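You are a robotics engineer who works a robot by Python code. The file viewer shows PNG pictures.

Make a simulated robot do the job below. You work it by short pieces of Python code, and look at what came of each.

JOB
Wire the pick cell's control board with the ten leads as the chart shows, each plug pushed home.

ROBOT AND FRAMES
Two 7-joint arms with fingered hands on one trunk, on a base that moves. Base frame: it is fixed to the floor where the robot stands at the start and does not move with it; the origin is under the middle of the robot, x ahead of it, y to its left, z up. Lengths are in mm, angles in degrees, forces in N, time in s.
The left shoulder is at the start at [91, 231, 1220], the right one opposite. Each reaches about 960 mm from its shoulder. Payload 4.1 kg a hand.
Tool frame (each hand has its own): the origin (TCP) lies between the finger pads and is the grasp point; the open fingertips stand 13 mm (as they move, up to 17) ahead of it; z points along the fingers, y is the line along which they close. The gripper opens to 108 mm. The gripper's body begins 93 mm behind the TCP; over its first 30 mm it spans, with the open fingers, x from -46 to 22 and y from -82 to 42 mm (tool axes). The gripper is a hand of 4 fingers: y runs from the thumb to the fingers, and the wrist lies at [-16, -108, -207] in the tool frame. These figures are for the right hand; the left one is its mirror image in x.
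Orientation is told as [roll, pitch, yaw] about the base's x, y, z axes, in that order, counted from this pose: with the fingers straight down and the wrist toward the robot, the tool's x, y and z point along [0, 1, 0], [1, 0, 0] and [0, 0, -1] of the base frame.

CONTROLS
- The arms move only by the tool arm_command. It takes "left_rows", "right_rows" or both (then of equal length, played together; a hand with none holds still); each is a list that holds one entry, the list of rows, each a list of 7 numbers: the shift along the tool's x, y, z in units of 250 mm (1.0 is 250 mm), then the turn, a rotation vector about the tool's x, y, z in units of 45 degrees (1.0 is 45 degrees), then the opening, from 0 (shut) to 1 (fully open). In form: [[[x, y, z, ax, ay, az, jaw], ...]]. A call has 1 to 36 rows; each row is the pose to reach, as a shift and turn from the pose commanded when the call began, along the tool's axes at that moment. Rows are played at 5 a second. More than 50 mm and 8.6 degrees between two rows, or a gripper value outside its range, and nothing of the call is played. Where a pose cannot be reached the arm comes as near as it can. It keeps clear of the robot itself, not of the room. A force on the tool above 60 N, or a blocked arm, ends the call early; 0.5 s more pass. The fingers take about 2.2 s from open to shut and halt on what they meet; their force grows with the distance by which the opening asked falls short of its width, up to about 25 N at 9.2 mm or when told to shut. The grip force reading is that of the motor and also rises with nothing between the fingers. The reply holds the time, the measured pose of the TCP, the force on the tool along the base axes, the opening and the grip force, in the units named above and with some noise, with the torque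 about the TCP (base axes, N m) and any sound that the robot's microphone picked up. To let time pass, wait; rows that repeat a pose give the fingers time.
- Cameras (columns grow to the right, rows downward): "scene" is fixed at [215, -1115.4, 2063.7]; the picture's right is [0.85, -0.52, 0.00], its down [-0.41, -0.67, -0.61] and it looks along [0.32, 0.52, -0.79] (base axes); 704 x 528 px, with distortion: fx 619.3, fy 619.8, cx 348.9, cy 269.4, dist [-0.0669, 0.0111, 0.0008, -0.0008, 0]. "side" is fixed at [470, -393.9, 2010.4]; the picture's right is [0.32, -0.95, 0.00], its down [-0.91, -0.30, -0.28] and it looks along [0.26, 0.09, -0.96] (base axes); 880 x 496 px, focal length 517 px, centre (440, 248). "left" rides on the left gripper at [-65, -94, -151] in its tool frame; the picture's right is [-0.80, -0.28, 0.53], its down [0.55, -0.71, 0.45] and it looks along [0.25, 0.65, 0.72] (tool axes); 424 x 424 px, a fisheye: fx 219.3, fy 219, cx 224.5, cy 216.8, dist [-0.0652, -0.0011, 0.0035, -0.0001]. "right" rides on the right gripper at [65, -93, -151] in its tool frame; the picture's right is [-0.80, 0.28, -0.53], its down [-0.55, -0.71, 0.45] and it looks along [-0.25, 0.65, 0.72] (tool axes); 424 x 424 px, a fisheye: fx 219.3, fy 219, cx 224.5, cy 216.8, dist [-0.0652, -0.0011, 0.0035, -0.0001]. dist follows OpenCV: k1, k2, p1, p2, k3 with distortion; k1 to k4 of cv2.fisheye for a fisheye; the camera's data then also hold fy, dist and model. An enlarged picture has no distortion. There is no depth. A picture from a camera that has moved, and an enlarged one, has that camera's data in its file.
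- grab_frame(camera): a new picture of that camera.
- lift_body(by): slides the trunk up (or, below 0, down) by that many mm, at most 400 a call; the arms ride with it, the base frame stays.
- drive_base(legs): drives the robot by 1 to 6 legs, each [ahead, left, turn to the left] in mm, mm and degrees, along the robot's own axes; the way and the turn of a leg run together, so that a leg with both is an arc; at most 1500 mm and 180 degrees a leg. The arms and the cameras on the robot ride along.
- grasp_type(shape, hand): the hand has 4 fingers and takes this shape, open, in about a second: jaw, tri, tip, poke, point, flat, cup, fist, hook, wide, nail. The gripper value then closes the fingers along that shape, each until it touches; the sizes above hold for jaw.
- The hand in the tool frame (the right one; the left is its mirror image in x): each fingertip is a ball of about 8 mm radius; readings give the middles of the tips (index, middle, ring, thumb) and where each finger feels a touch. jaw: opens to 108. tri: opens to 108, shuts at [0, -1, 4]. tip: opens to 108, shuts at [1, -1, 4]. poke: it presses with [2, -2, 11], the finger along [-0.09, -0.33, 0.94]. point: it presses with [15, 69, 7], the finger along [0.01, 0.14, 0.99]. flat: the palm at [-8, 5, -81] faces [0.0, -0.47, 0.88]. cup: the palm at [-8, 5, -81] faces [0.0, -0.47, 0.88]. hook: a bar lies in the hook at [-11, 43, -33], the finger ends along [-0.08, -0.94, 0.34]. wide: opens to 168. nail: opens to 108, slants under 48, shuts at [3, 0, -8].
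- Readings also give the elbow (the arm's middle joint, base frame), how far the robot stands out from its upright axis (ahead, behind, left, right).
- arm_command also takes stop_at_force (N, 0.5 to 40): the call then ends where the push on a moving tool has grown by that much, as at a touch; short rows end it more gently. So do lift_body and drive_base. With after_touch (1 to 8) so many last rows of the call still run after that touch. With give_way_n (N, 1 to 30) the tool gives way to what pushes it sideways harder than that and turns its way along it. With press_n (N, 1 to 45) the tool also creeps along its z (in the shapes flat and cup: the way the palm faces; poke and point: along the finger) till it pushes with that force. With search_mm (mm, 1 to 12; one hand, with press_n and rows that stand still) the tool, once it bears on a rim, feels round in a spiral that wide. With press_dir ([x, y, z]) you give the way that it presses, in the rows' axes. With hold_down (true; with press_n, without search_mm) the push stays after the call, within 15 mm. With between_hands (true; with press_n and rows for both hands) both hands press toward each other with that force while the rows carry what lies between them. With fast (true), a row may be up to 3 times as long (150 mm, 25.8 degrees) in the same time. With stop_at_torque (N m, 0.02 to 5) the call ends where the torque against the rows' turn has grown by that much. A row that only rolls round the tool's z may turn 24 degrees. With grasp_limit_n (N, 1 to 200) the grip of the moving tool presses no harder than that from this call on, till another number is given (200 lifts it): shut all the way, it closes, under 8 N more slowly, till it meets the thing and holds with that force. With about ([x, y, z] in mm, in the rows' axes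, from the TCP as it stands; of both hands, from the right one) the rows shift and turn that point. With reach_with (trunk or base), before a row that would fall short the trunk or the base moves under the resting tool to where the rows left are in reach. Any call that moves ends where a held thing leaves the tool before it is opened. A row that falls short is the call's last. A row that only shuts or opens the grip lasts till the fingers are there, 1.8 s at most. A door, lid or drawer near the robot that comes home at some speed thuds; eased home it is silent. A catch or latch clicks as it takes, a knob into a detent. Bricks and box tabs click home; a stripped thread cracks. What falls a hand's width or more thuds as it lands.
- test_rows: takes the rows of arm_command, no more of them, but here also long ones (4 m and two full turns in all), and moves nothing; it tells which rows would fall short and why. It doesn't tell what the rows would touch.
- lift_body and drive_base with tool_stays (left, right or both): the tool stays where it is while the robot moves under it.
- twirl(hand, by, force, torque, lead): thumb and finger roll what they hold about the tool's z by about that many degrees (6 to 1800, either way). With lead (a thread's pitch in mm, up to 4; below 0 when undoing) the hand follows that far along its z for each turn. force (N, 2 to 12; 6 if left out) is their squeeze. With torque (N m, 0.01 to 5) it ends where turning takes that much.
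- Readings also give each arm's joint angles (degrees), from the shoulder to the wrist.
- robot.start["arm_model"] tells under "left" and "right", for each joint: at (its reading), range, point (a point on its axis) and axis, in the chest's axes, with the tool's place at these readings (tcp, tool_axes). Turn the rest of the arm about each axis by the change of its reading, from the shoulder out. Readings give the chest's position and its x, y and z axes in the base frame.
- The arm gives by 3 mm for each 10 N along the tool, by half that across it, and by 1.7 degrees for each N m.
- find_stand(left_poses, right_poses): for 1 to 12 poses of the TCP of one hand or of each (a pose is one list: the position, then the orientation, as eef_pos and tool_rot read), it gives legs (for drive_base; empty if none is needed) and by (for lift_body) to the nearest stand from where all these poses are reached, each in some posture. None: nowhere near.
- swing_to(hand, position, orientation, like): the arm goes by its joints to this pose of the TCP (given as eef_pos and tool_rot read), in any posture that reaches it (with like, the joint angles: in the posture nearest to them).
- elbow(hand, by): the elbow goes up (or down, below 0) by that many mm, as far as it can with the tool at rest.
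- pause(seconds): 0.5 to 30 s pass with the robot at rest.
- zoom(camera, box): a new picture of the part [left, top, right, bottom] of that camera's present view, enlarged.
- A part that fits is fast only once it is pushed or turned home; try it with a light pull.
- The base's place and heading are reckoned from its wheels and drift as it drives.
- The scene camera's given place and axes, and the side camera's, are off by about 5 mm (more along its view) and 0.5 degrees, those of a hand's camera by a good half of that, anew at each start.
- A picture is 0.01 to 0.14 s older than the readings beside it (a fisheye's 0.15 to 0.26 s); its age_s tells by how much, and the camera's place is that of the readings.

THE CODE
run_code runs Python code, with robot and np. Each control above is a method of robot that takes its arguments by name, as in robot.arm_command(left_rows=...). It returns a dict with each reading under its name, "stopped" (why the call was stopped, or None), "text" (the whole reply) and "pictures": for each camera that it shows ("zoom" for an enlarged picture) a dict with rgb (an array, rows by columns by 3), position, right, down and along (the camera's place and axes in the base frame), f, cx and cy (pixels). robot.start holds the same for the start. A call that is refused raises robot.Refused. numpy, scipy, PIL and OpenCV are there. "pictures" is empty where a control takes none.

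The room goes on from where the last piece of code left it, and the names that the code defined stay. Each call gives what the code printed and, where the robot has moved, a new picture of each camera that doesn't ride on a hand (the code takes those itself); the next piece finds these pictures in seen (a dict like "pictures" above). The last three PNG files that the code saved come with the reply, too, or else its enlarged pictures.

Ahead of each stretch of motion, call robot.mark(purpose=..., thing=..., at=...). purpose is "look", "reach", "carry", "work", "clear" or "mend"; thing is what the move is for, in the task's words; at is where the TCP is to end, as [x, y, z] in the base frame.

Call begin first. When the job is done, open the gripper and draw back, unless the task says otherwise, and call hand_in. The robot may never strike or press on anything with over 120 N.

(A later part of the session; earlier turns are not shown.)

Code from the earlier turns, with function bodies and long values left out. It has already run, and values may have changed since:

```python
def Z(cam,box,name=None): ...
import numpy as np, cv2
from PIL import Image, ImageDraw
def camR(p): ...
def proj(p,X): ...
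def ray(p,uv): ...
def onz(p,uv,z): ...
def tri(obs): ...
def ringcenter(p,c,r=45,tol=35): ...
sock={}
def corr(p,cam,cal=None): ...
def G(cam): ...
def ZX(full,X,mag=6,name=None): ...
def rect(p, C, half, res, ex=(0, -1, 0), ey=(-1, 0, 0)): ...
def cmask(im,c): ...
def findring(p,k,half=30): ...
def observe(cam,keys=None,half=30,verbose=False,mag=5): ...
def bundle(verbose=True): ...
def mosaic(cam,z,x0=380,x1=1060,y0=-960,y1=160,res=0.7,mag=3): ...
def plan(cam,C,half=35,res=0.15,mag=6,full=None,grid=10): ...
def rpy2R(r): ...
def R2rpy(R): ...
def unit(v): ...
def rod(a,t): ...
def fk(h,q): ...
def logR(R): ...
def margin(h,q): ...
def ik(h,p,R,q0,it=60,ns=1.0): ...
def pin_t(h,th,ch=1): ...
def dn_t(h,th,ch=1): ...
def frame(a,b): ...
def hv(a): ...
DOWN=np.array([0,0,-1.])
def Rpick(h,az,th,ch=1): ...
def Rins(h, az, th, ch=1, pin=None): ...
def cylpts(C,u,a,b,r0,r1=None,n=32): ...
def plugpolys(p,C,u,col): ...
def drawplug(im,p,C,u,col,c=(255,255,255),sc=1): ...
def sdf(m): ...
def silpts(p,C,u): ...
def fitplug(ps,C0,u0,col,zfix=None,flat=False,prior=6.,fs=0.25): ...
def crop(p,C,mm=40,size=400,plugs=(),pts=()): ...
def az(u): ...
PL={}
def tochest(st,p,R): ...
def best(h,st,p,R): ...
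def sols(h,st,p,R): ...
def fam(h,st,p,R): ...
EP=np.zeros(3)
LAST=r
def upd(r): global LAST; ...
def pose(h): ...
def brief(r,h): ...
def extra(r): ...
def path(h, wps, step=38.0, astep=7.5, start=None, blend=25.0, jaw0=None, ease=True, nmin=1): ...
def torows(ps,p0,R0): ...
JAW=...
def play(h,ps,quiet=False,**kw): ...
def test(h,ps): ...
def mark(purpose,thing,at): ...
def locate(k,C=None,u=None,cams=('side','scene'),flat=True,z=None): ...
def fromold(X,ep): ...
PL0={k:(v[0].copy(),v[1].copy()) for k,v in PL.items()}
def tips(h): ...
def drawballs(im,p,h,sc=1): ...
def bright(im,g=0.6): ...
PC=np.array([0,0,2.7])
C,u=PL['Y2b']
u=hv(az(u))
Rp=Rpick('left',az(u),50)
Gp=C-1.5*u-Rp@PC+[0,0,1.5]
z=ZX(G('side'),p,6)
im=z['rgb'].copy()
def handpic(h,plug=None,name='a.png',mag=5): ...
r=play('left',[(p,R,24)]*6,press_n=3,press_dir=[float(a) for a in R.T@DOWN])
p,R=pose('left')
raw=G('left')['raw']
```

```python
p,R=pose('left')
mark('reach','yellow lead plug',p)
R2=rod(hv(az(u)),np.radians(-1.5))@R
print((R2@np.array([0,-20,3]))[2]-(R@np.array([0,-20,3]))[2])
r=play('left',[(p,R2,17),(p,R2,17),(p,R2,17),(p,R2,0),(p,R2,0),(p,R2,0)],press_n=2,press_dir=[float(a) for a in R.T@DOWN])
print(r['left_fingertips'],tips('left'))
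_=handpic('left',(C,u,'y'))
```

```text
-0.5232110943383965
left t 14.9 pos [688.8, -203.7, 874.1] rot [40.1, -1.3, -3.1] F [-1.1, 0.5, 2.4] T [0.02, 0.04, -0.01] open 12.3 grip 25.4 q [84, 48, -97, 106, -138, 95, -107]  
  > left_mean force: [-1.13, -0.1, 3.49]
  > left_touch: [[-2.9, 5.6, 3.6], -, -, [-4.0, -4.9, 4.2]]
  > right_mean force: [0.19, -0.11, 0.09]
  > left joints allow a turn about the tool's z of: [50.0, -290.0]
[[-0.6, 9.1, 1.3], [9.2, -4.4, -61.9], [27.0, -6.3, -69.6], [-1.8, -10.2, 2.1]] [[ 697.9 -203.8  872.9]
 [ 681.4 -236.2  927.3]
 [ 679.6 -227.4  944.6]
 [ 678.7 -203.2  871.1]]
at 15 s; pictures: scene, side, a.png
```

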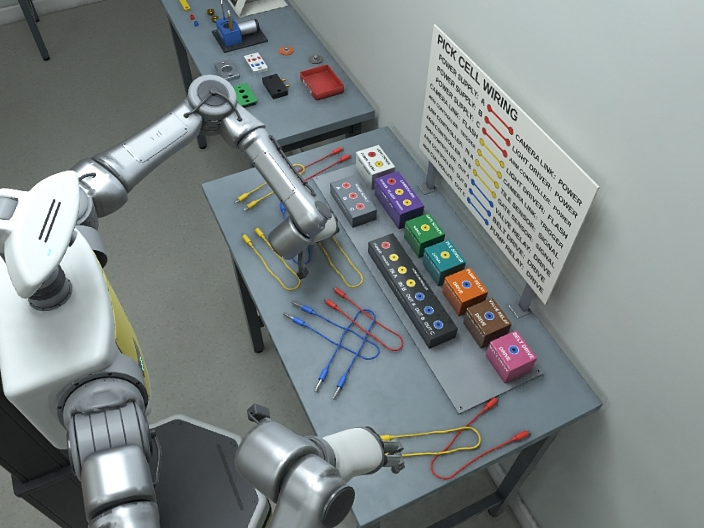

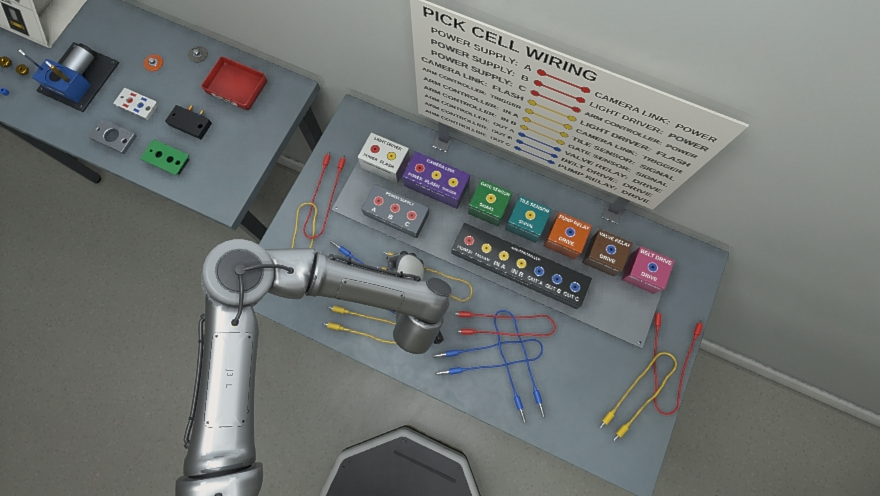

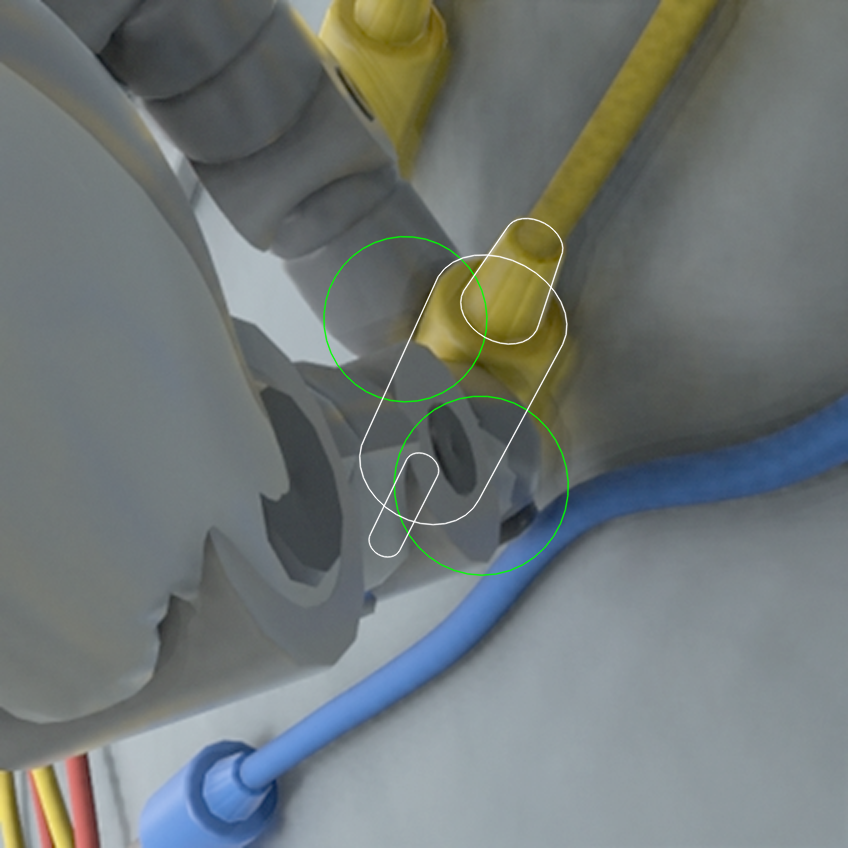

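```python
p,R=pose('left'); HOLD={'left':(R.T@(np.array([688.8,C[1],868.7])-p),R.T@u,'y')}; print(HOLD)
mark('carry','yellow lead plug to ARM CONTROLLER: TRIGGER',sock['AC_T']+[0,0,50])
r=play('left',[(p+[0,0,d],R,0) for d in(4,12,22,34,46,56,60)])
def held(h): p,R=pose(h); c,u,col=HOLD[h]; return p+R@c,R@u,col
_=handpic('left',held('left'))
ims=[]
for c in('right','scene','side'):
    z=ZX(G(c),held('left')[0],6); ims.append(crop(z,held('left')[0],60,500,[held('left')]))
Image.fromarray(np.hstack(ims)).save('b.png')
```

```text
{'left': (array([-2.2, -0.2,  5.2]), array([ 0.8, -0. ,  0.6]), 'y')}
left t 16.2 pos [689.7, -204.6, 891.0] rot [40.1, -1.3, -3.0] F [0.2, -0.1, 0.1] T [-0.02, -0.02, 0.0] open 0.0 grip 13.2 q [86, 49, -97, 107, -137, 95, -108] STOP stopped in row 4 (left hand): the held thing left the tool; the commanded pose is now the measured one
  > left joints allow a turn about the tool's z of: [50.0, -290.0]
  > stopped in row 4 (left hand): the held thing left the tool; the commanded pose is now the measured one
at 16 s; pictures: scene, side, a.png, b.png
```

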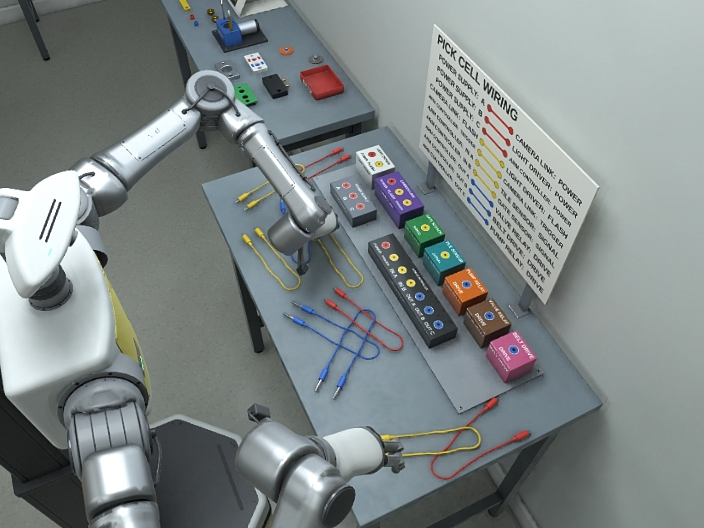

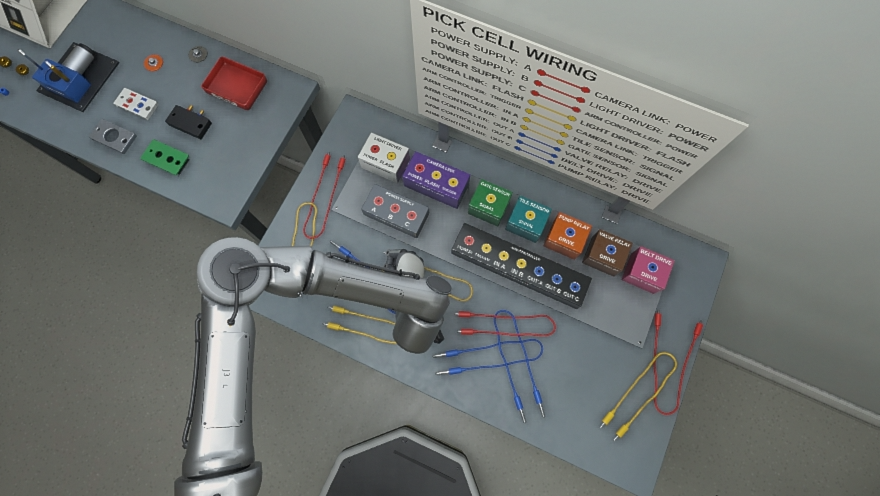

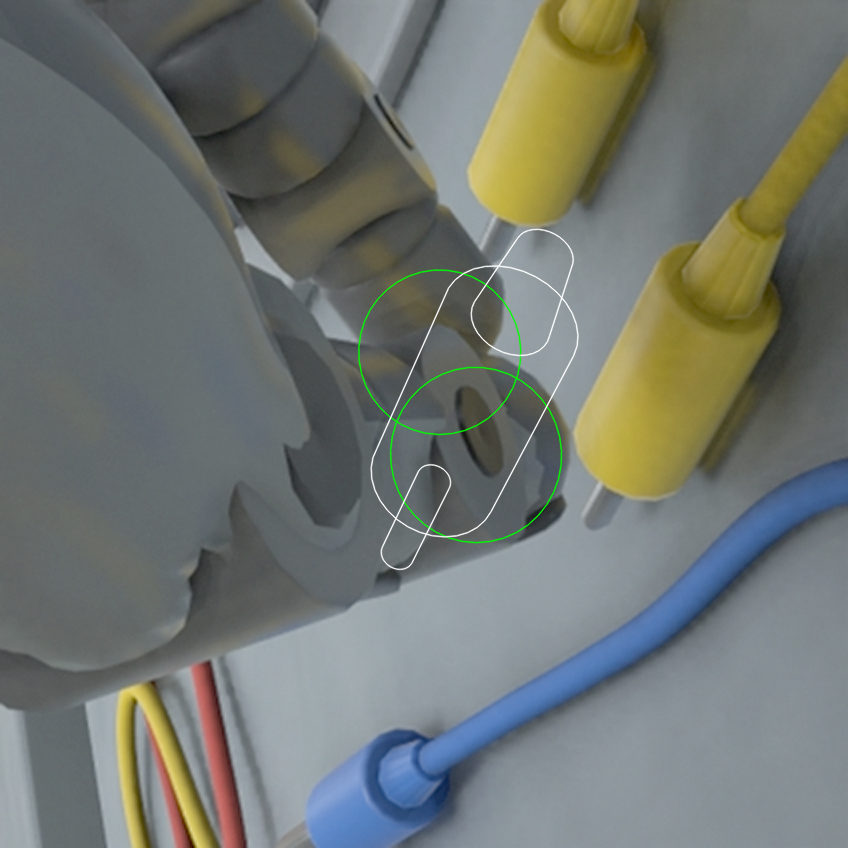

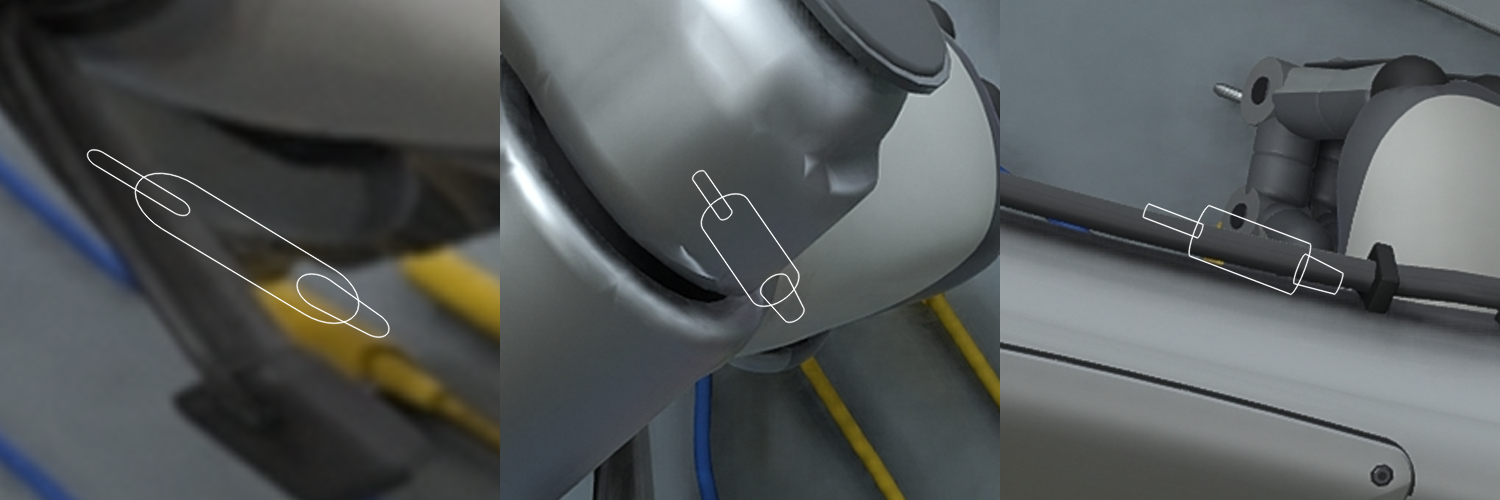

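```python
print(LAST['left_fingertips'])
p,R=pose('left')
mark('mend','yellow lead plug',p+[0,0,15])
r=play('left',[(p+[0,0,8],R,8),(p+[0,0,16],R,16)],quiet=True); print(r['left_fingertips'],r['left_opening'])
r=upd(robot.grasp_type(shape='nail',hand='left')); print(r['left_fingertips'],r['left_opening']); JAW['left']=108
p,R=pose('left'); Rp=Rpick('left',az(u),50)
r=play('left',[(p,Rp,24)]*2); print(r['left_fingertips'])
_=handpic('left',mag=4)
Image.fromarray(np.vstack([locate(k,cams=('left','right'),z=None) for k in('Y2b','Y2a')])).save('b.png')
```

```text
[[-0.9, 6.9, 5.5], [9.2, -4.2, -50.8], [27.3, -6.8, -60.6], [-1.8, -6.3, 3.2]]
[[-0.6, 14.8, 4.2], [9.2, -4.2, -50.8], [27.3, -6.8, -60.6], [-0.3, -16.5, 2.5]] 15.6
[[0.5, 57.5, 3.9], [9.2, -4.2, -50.8], [27.3, -6.8, -60.6], [6.6, -60.9, 1.5]] 103.2
left t 18.9 pos [689.6, -204.6, 907.5] rot [40.1, -0.1, -3.1] F [-0.1, 0.0, 0.6] T [-0.03, 0.0, 0.01] open 63.1 grip 0.0 q [88, 50, -96, 107, -135, 95, -110]  
  > left joints allow a turn about the tool's z of: [50.0, -300.0]
[[-0.1, 39.0, 0.1], [9.2, -4.2, -50.8], [27.3, -6.8, -60.6], [3.2, -39.2, -2.4]]
Y2b [ 761.2 -143.   791.3] az 88.0 el -0.0 fit 0.24
Y2a [ 725.1 -205.7  871.4] az 86.7 el -0.3 fit 0.61
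at 20 s; pictures: scene, side, a.png, b.png
```

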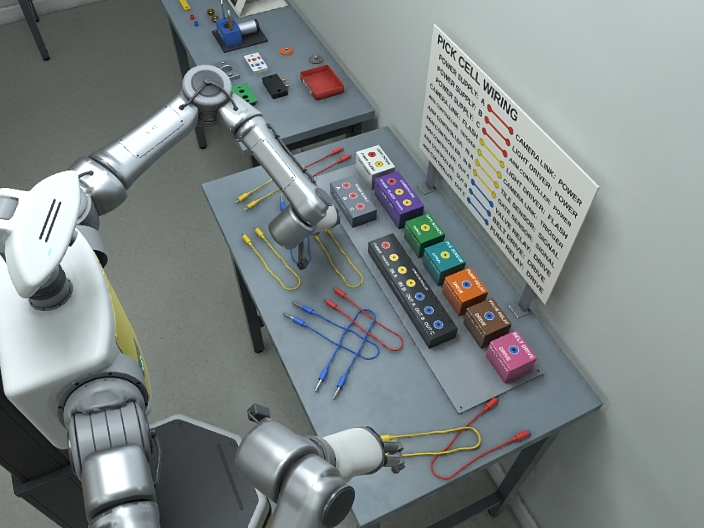

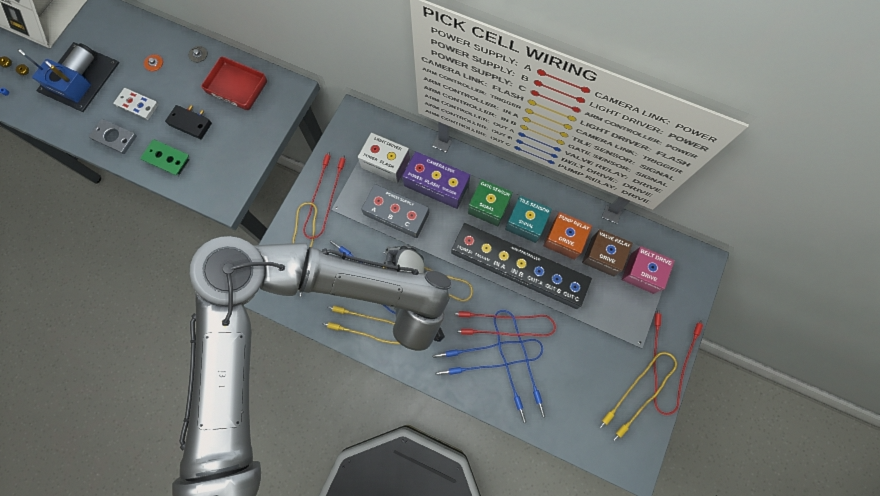

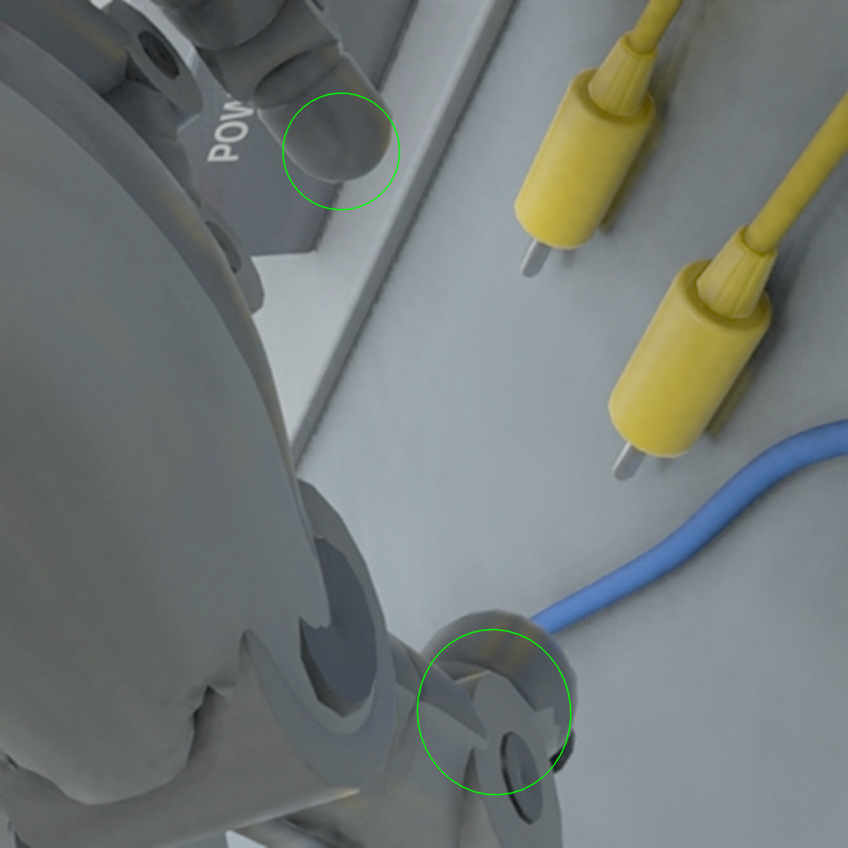

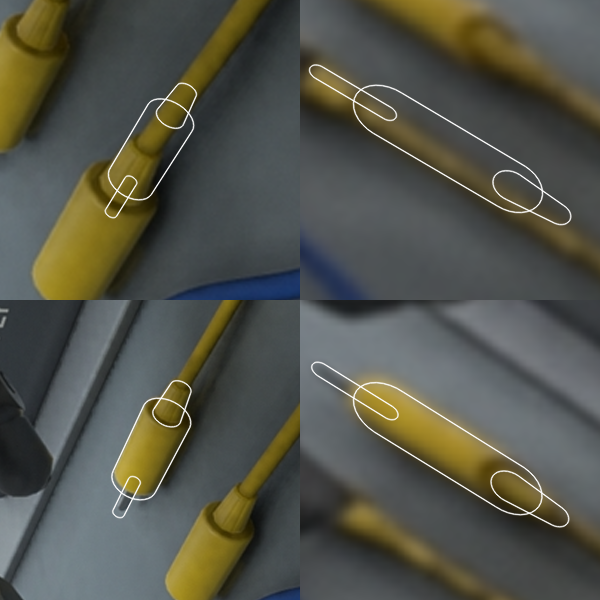

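```python
ZP=868.5
Image.fromarray(locate('Y2b',C=[689,-203,ZP],u=87,cams=('left',),z=ZP)).save('b.png')
C,u=PL['Y2b']; u=hv(az(u)); Rp=Rpick('left',az(u),50)
PC=np.array([-2,0,-6.])
Gp=C-1.5*u-Rp@PC+[0,0,1.5]; print(Gp)
mark('mend','yellow lead plug',Gp)
r=play('left',path('left',[(Gp+[0,0,8],Rp,22)],step=12))
print(r['left_fingertips'],tips('left'))
_=handpic('left',(C,u,'y'))
```

```text
Y2b [ 691.4 -203.2  868.4] az 88.9 el -0.1 fit 0.86
[ 691.4 -199.3  866.6]
left t 21.0 pos [691.6, -198.8, 873.5] rot [39.9, 0.1, -0.9] F [0.0, -0.4, -0.4] T [0.01, 0.0, -0.01] open 22.7 grip 0.0 q [84, 48, -97, 104, -136, 94, -108]  
  > left joints allow a turn about the tool's z of: [50.0, -290.0]
[[-2.0, 19.0, -7.6], [9.2, -4.2, -50.8], [26.3, -7.2, -59.0], [-0.1, -20.6, -8.9]] [[ 710.5 -205.5  878. ]
 [ 687.1 -224.3  918.4]
 [ 684.2 -216.4  935.6]
 [ 670.9 -204.3  880.3]]
at 21 s; pictures: scene, side, b.png, a.png
```

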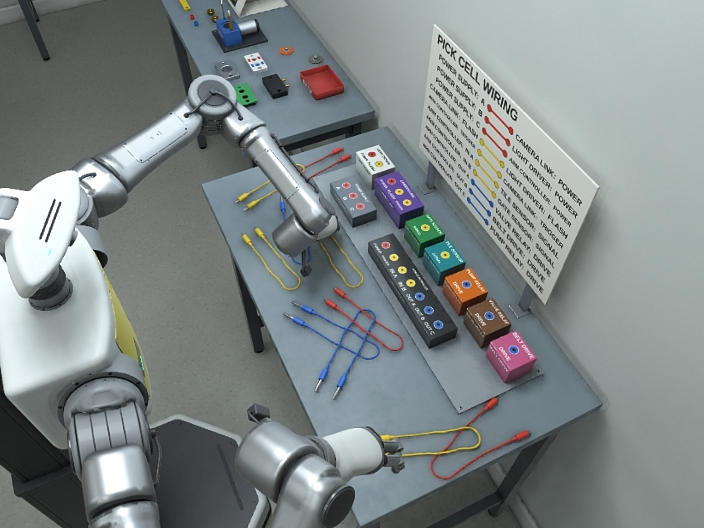

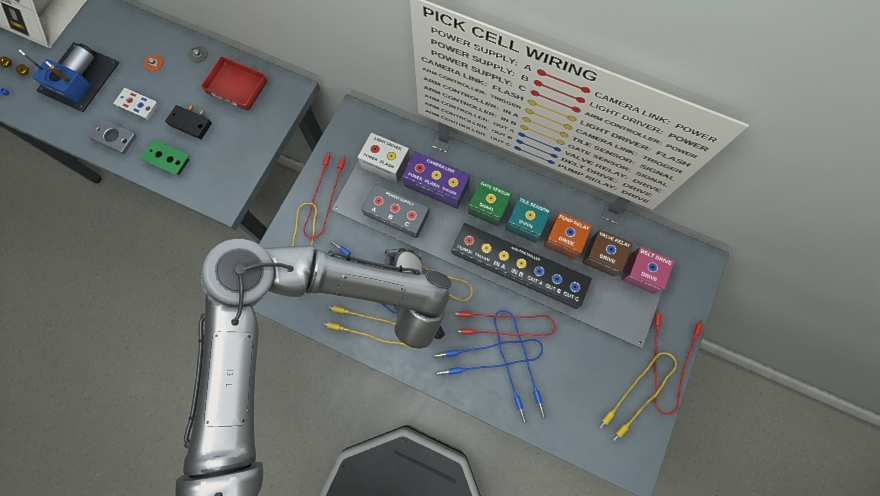

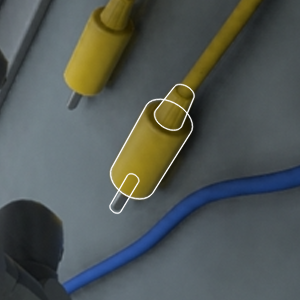

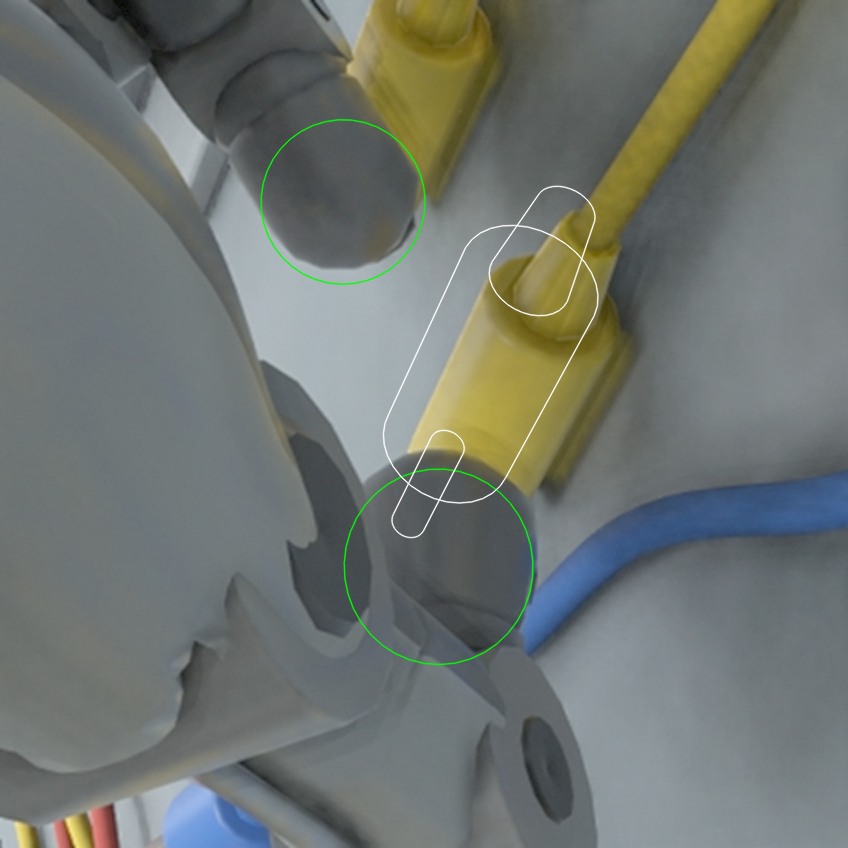

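```python
_=handpic('left',(C,u,'y'),'b.png')
p,R=pose('left'); R2=rod(u,np.radians(-2.5))@Rp
pc=p+R@np.array([-1,0,-8.]); p2=pc-R2@np.array([-1,0,-8.])+[0.8,1.0,0]
r=play('left',[(p2+[0,0,-2],R2,21),(p2+[0,0,-4],R2,21)]+[(p2+[0,0,-4],R2,21)]*7,press_n=3,press_dir=[float(a) for a in R.T@DOWN])
print(r['left_fingertips'],tips('left'))
_=handpic('left',(C,u,'y'))
```

```text
left t 23.0 pos [692.9, -198.8, 867.5] rot [39.8, -2.7, -1.1] F [-1.8, -0.1, 3.3] T [-0.07, -0.08, -0.05] open 20.3 grip 0.1 q [84, 48, -98, 105, -139, 95, -105]  
  > left_mean force: [-0.62, -0.14, 2.92]
  > left_touch: [[-6.4, 33.4, -8.3], -, -, -]
  > right_mean force: [-0.12, -0.01, 0.19]
  > left joints allow a turn about the tool's z of: [50.0, -290.0]
[[-1.6, 18.0, -6.6], [9.2, -4.2, -50.8], [26.3, -7.2, -59.0], [-0.5, -18.6, -9.1]] [[ 710.6 -204.6  872.4]
 [ 686.1 -224.1  912.2]
 [ 682.4 -216.2  929.3]
 [ 673.9 -204.6  873.3]]
at 23 s; pictures: scene, side, b.png, a.png
```

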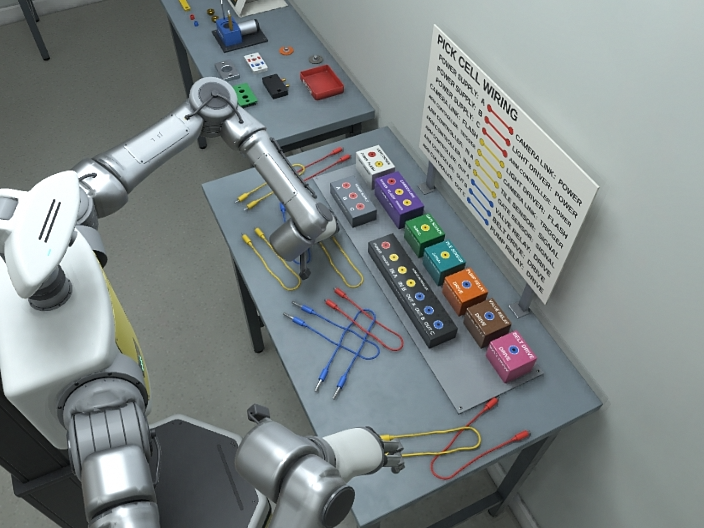

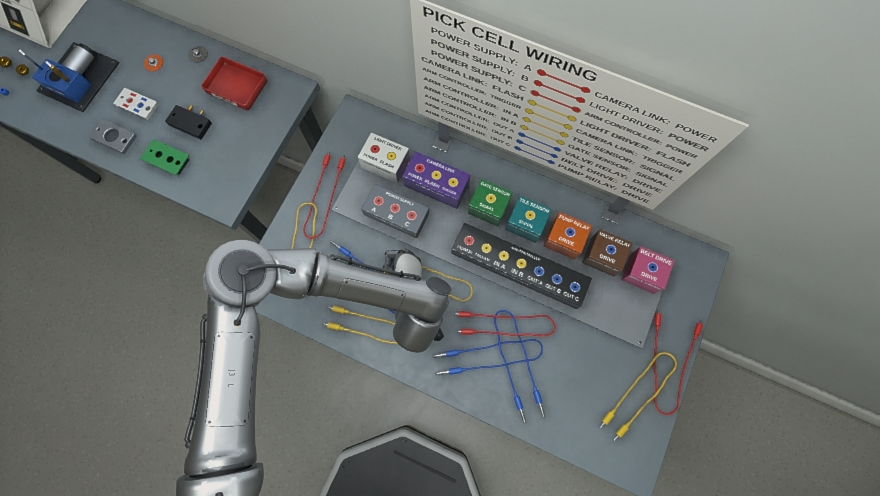

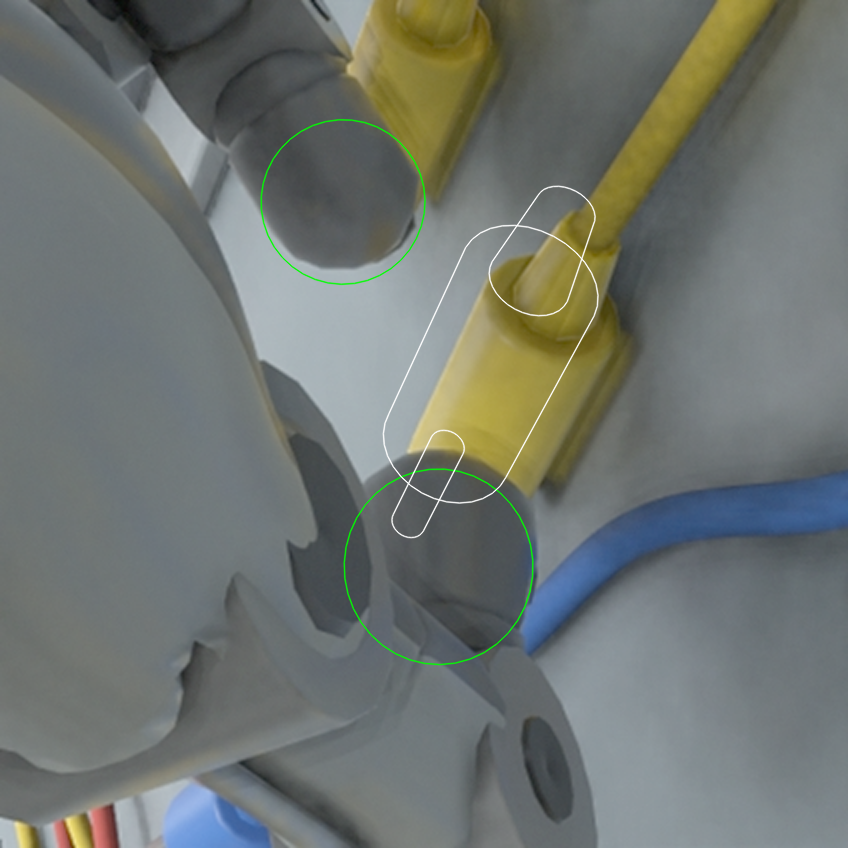

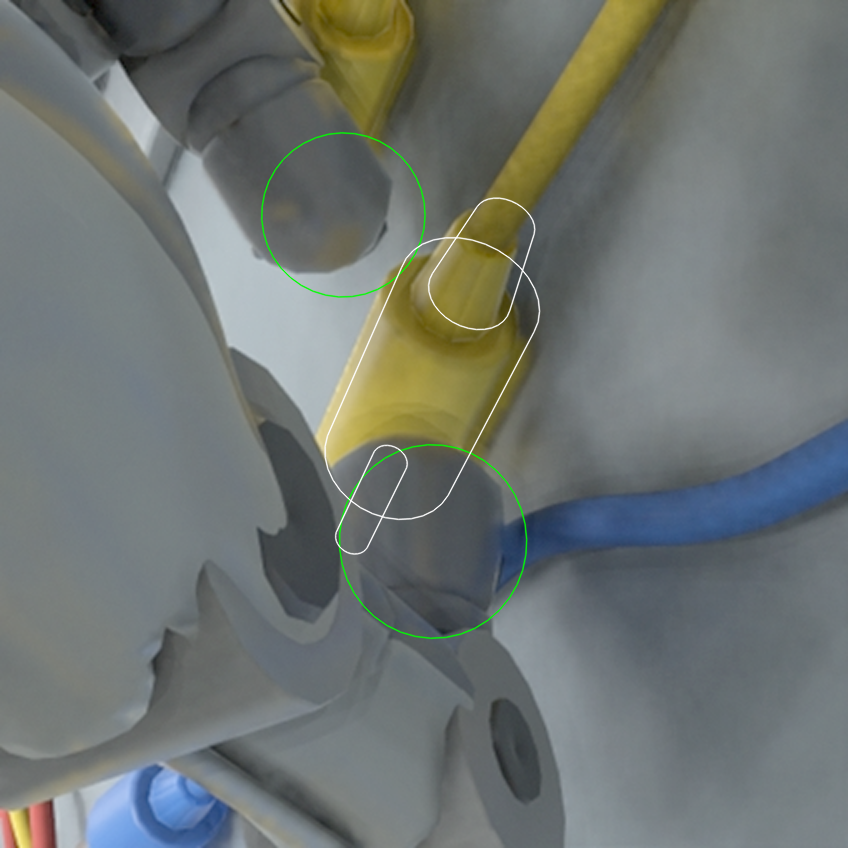

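```python
REL={'left':[],'right':[]}
def logrel():
    for h in REL:
        raw=robot.grab_frame(camera=h)['pictures'][h]; p,R=pose(h); u_,s_,vt=np.linalg.svd(camR(raw))
        REL[h].append((R.T@(raw['position']-p),(u_@vt)@R))
    return raw
raw=logrel(); print(raw['position'],LAST['right_eef_pos'],np.round(raw['along'],4).tolist())
p,R=pose('left'); C,u=PL['Y2a']; C=np.array([728.5,-204,866.]); u=hv(87); Rp=Rpick('left',87,47)
mark('mend','yellow lead plug',C)
r=play('left',[(p+[0,0,6],R,21),(p+[3,0,20],R,21),(p+[10,0,36],R,21),(p+[14,0,42],R,21)],quiet=True)
raw=logrel(); print(raw['position'],LAST['right_eef_pos'],np.round(raw['along'],4).tolist())
r=upd(robot.grasp_type(shape='tip',hand='left')); JAW['left']=108
raw=logrel(); print(raw['position'],LAST['right_eef_pos'],np.round(raw['along'],4).tolist())
PC=np.array([0,0,3.2]); Gp=C-1.5*u-Rp@PC+[0,0,1.5]
ps=path('left',[(Gp+[0,0,30],Rp,21)],step=8,nmin=8); ps=[(a,b,21) for a,b,c in ps]; ps+=[ps[-1]]*2
r=play('left',ps); print(r['left_fingertips'])
raw=logrel(); print(raw['position'],LAST['right_eef_pos'],np.round(raw['along'],4).tolist())
for a,b in REL['left']: print(a)
_=handpic('left',(C,u,'y'),mag=4)
```

```text
[ 305.9 -776.1 1301.8] [393.5, -851.3, 1150.5] [0.6164, -0.3161, -0.7213]
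[ 306.4 -776.1 1301.7] [393.9, -851.3, 1150.4] [0.6161, -0.316, -0.7216]
[ 306.2 -776.  1301.8] [393.8, -851.2, 1150.5] [0.6162, -0.3161, -0.7215]
left t 27.6 pos [729.2, -208.4, 900.9] rot [42.8, -0.1, -3.4] F [0.4, 0.3, 0.3] T [0.0, -0.03, 0.02] open 19.8 grip 0.0 q [88, 47, -97, 98, -136, 92, -114]  
  > left_mean force: [0.31, -0.06, 0.13]
  > right_mean force: [-0.09, 0.48, -0.1]
  > left joints allow a turn about the tool's z of: [50.0, -130.0]
[[-0.2, 18.5, 4.3], [9.2, -4.2, -50.8], [27.4, -7.3, -59.9], [1.6, -18.5, 3.5]]
[ 306.3 -776.1 1301.7] [393.8, -851.3, 1150.4] [0.6162, -0.3161, -0.7215]
[ -64.3  -94.7 -152.5]
[ -65.7  -94.1 -152.6]
[ -65.8  -94.2 -152.6]
[ -65.6  -94.2 -152. ]
at 28 s; pictures: scene, side, a.png
```

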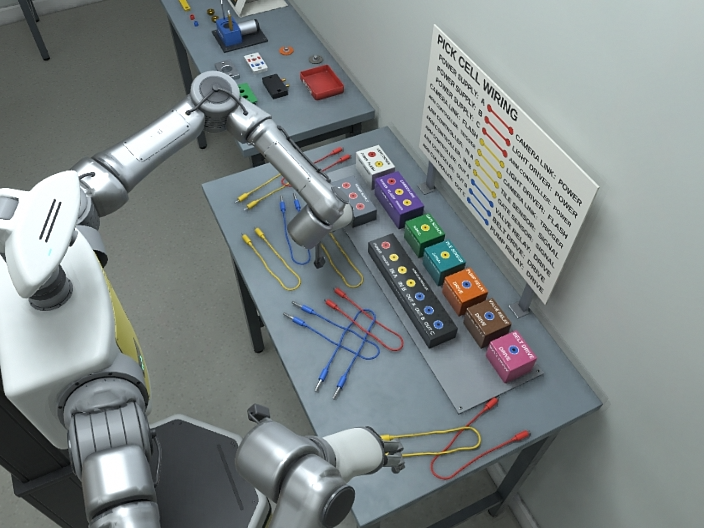

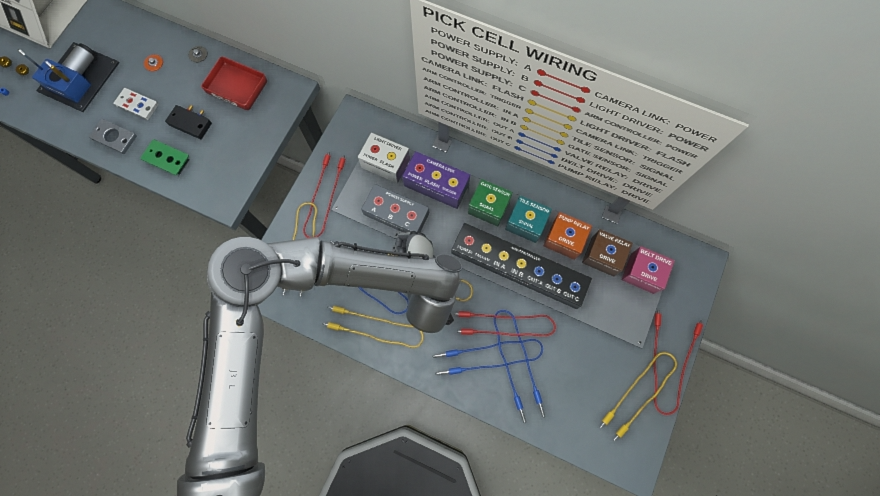

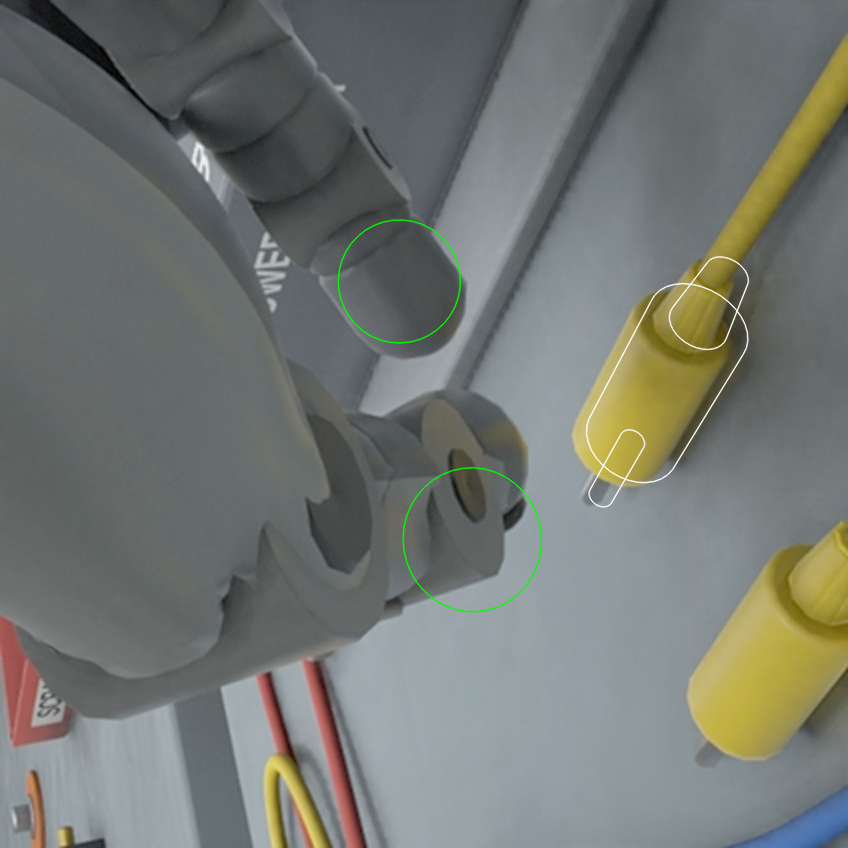

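```python
a=handpic('left',(C,u,'y'),None,mag=4)
r=upd(robot.pause(seconds=0.5)); brief(r,'left'); print(r['left_fingertips']); logrel()
b=handpic('left',(C,u,'y'),None,mag=4)
Image.fromarray(np.hstack([a,b])).save('a.png')
Image.fromarray(np.vstack([locate('Y2a',C=C,u=87,cams=('left',),z=866)])).save('b.png')
```

```text
left t 28.1 pos [729.2, -208.3, 900.9] rot [42.8, -0.1, -3.4] F [-0.2, -0.4, 0.0] T [0.02, 0.02, 0.0] open 21.3 grip 0.0 q [88, 47, -97, 98, -136, 92, -114]  
[[0.4, 18.0, 5.0], [9.2, -4.2, -50.8], [27.4, -7.3, -59.9], [1.6, -18.5, 3.5]]
Y2a [ 730.7 -200.   866. ] az 87.2 el -0.1 fit 0.9
at 28 s; pictures: scene, side, a.png, b.png
```

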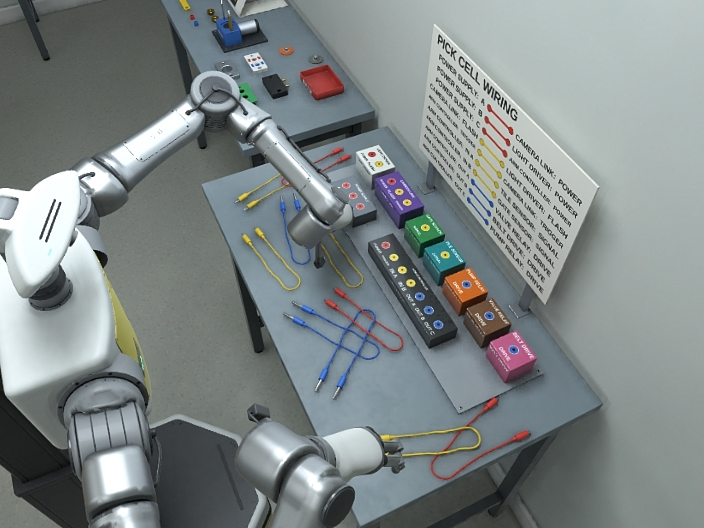

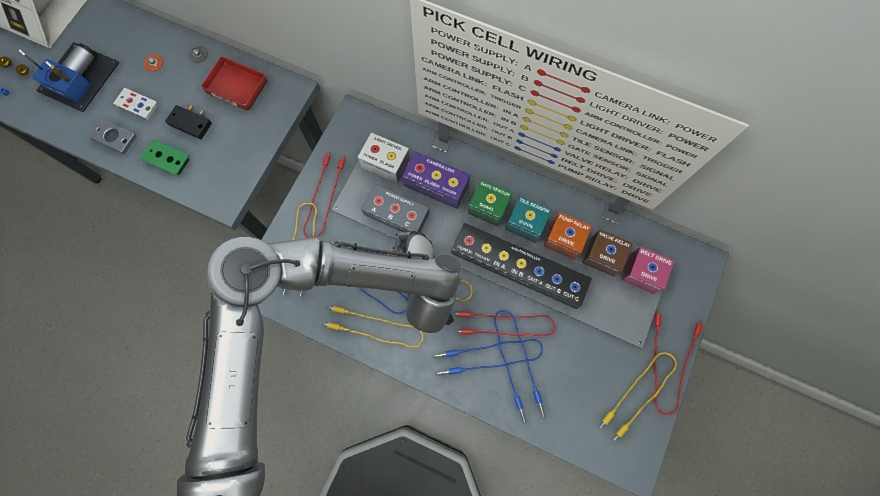

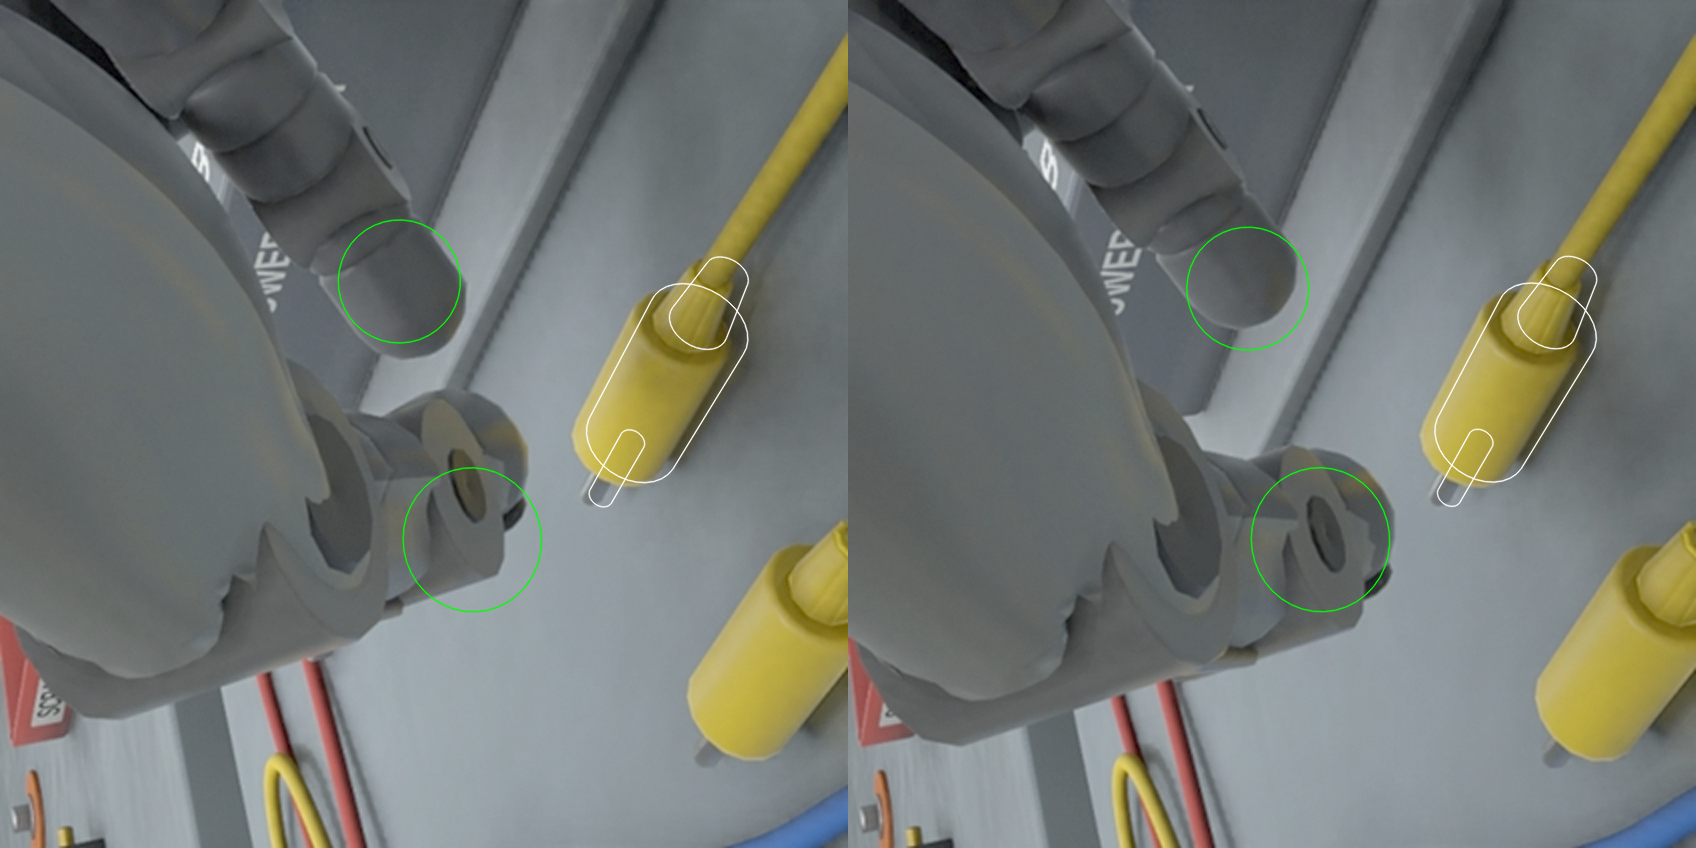

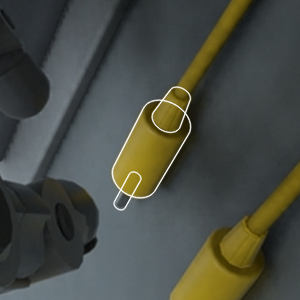

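```python
p,R=pose('left'); z=ZX(G('left'),p,4)
TIPOBS=[]
def addtip(h,z,uv,i):
    p,R=pose(h); T=tips(h)[i]; dc=camR(z)@ray(z,uv)[0]
    TIPOBS.append(dict(cam=h,raw=z['raw'],X=T,dc=dc))
addtip('left',z,((1240-848)/2+.25,272/2+.25),0); addtip('left',z,((1328-848)/2+.25,513/2+.25),3)
s3=open('/workdir/lib3.py').read()
s3=s3.replace("        return np.r_[e.ravel()/0.25,pri,","""        ex=[]
        for o in TIPOBS:
            c=cal[CAMS.index(o['cam'])]; l=Rot.from_rotvec(np.radians(c[3:])).inv().apply(camR(o['raw'])@(o['X']-o['raw']['position'])-c[:3]); ex+=list(np.cross(l,o['dc'])/0.6)
        if ZPRI: ex.append((x[65]-ZPRI[0])/ZPRI[1])
        return np.r_[e.ravel()/0.25,ex,pri,""").replace("[.3,.3,.3,.06,.06,.06]","[.7,.7,.7,.12,.12,.12]")
open('/workdir/lib3.py','w').write(s3); exec(s3); ZPRI=None
e=bundle()
locate('Y2a',C=C,u=87,cams=('left',),z=866); locate('Y2a',C=C,u=87,cams=('left',),z=868); locate('Y3a',C=fromold(PL0['Y3a'][0],EP)+[0,0,3],u=94,cams=('left','scene'))
C=np.array([729,-201.5,866.]); Gp=C-1.5*u-Rp@PC+[0,0,1.5]
ps=path('left',[(Gp+[0,0,4],Rp,21)],step=9); ps+=[ps[-1]]
r=play('left',ps); print(tips('left'))
_=handpic('left',(C,u,'y'))
```

```text
side [-1.43, 0.46, -2.18, -0.11, -0.17, -0.13] rms 0.06 max 0.09 n 20
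scene [0.98, -2.09, -0.86, -0.17, 0.26, -0.28] rms 0.05 max 0.09 n 20
left [0.16, 2.67, -4.51, 0.07, 0.15, 0.04] rms 0.07 max 0.12 n 30
right [1.61, -1.1, -8.11, 0.2, -0.04, 0.19] rms 0.1 max 0.15 n 10
ep [-1.1 11.7  0.3] AC_P [ 803.4 -358.1  909.5] BELT [ 864.  -752.3  929.7] LD_P [939.4 -87.3 929.7] sd [1.3 1. ] [1.5 1.5]
shots max [0.37, 0.38, 0.3, 0.09, 0.05, 0.04]
Y2a [ 729.  -198.1  866. ] az 87.3 el -0.0 fit 0.9
Y2a [ 727.  -201.4  867.9] az 87.3 el -0.1 fit 0.83
Y3a [ 572.  -128.8  868. ] az 94.5 el -0.0 fit 0.79
left t 29.3 pos [726.7, -205.4, 873.6] rot [43.2, -0.1, -2.9] F [0.9, 0.0, -0.5] T [0.02, -0.01, -0.01] open 21.3 grip 0.0 q [86, 45, -99, 97, -137, 92, -113]  
  > left joints allow a turn about the tool's z of: [50.0, -130.0]
[[ 744.9 -202.6  870.3]
 [ 721.  -233.2  916.9]
 [ 718.2 -226.   936. ]
 [ 708.4 -200.9  872.1]]
at 29 s; pictures: scene, side, a.png
```

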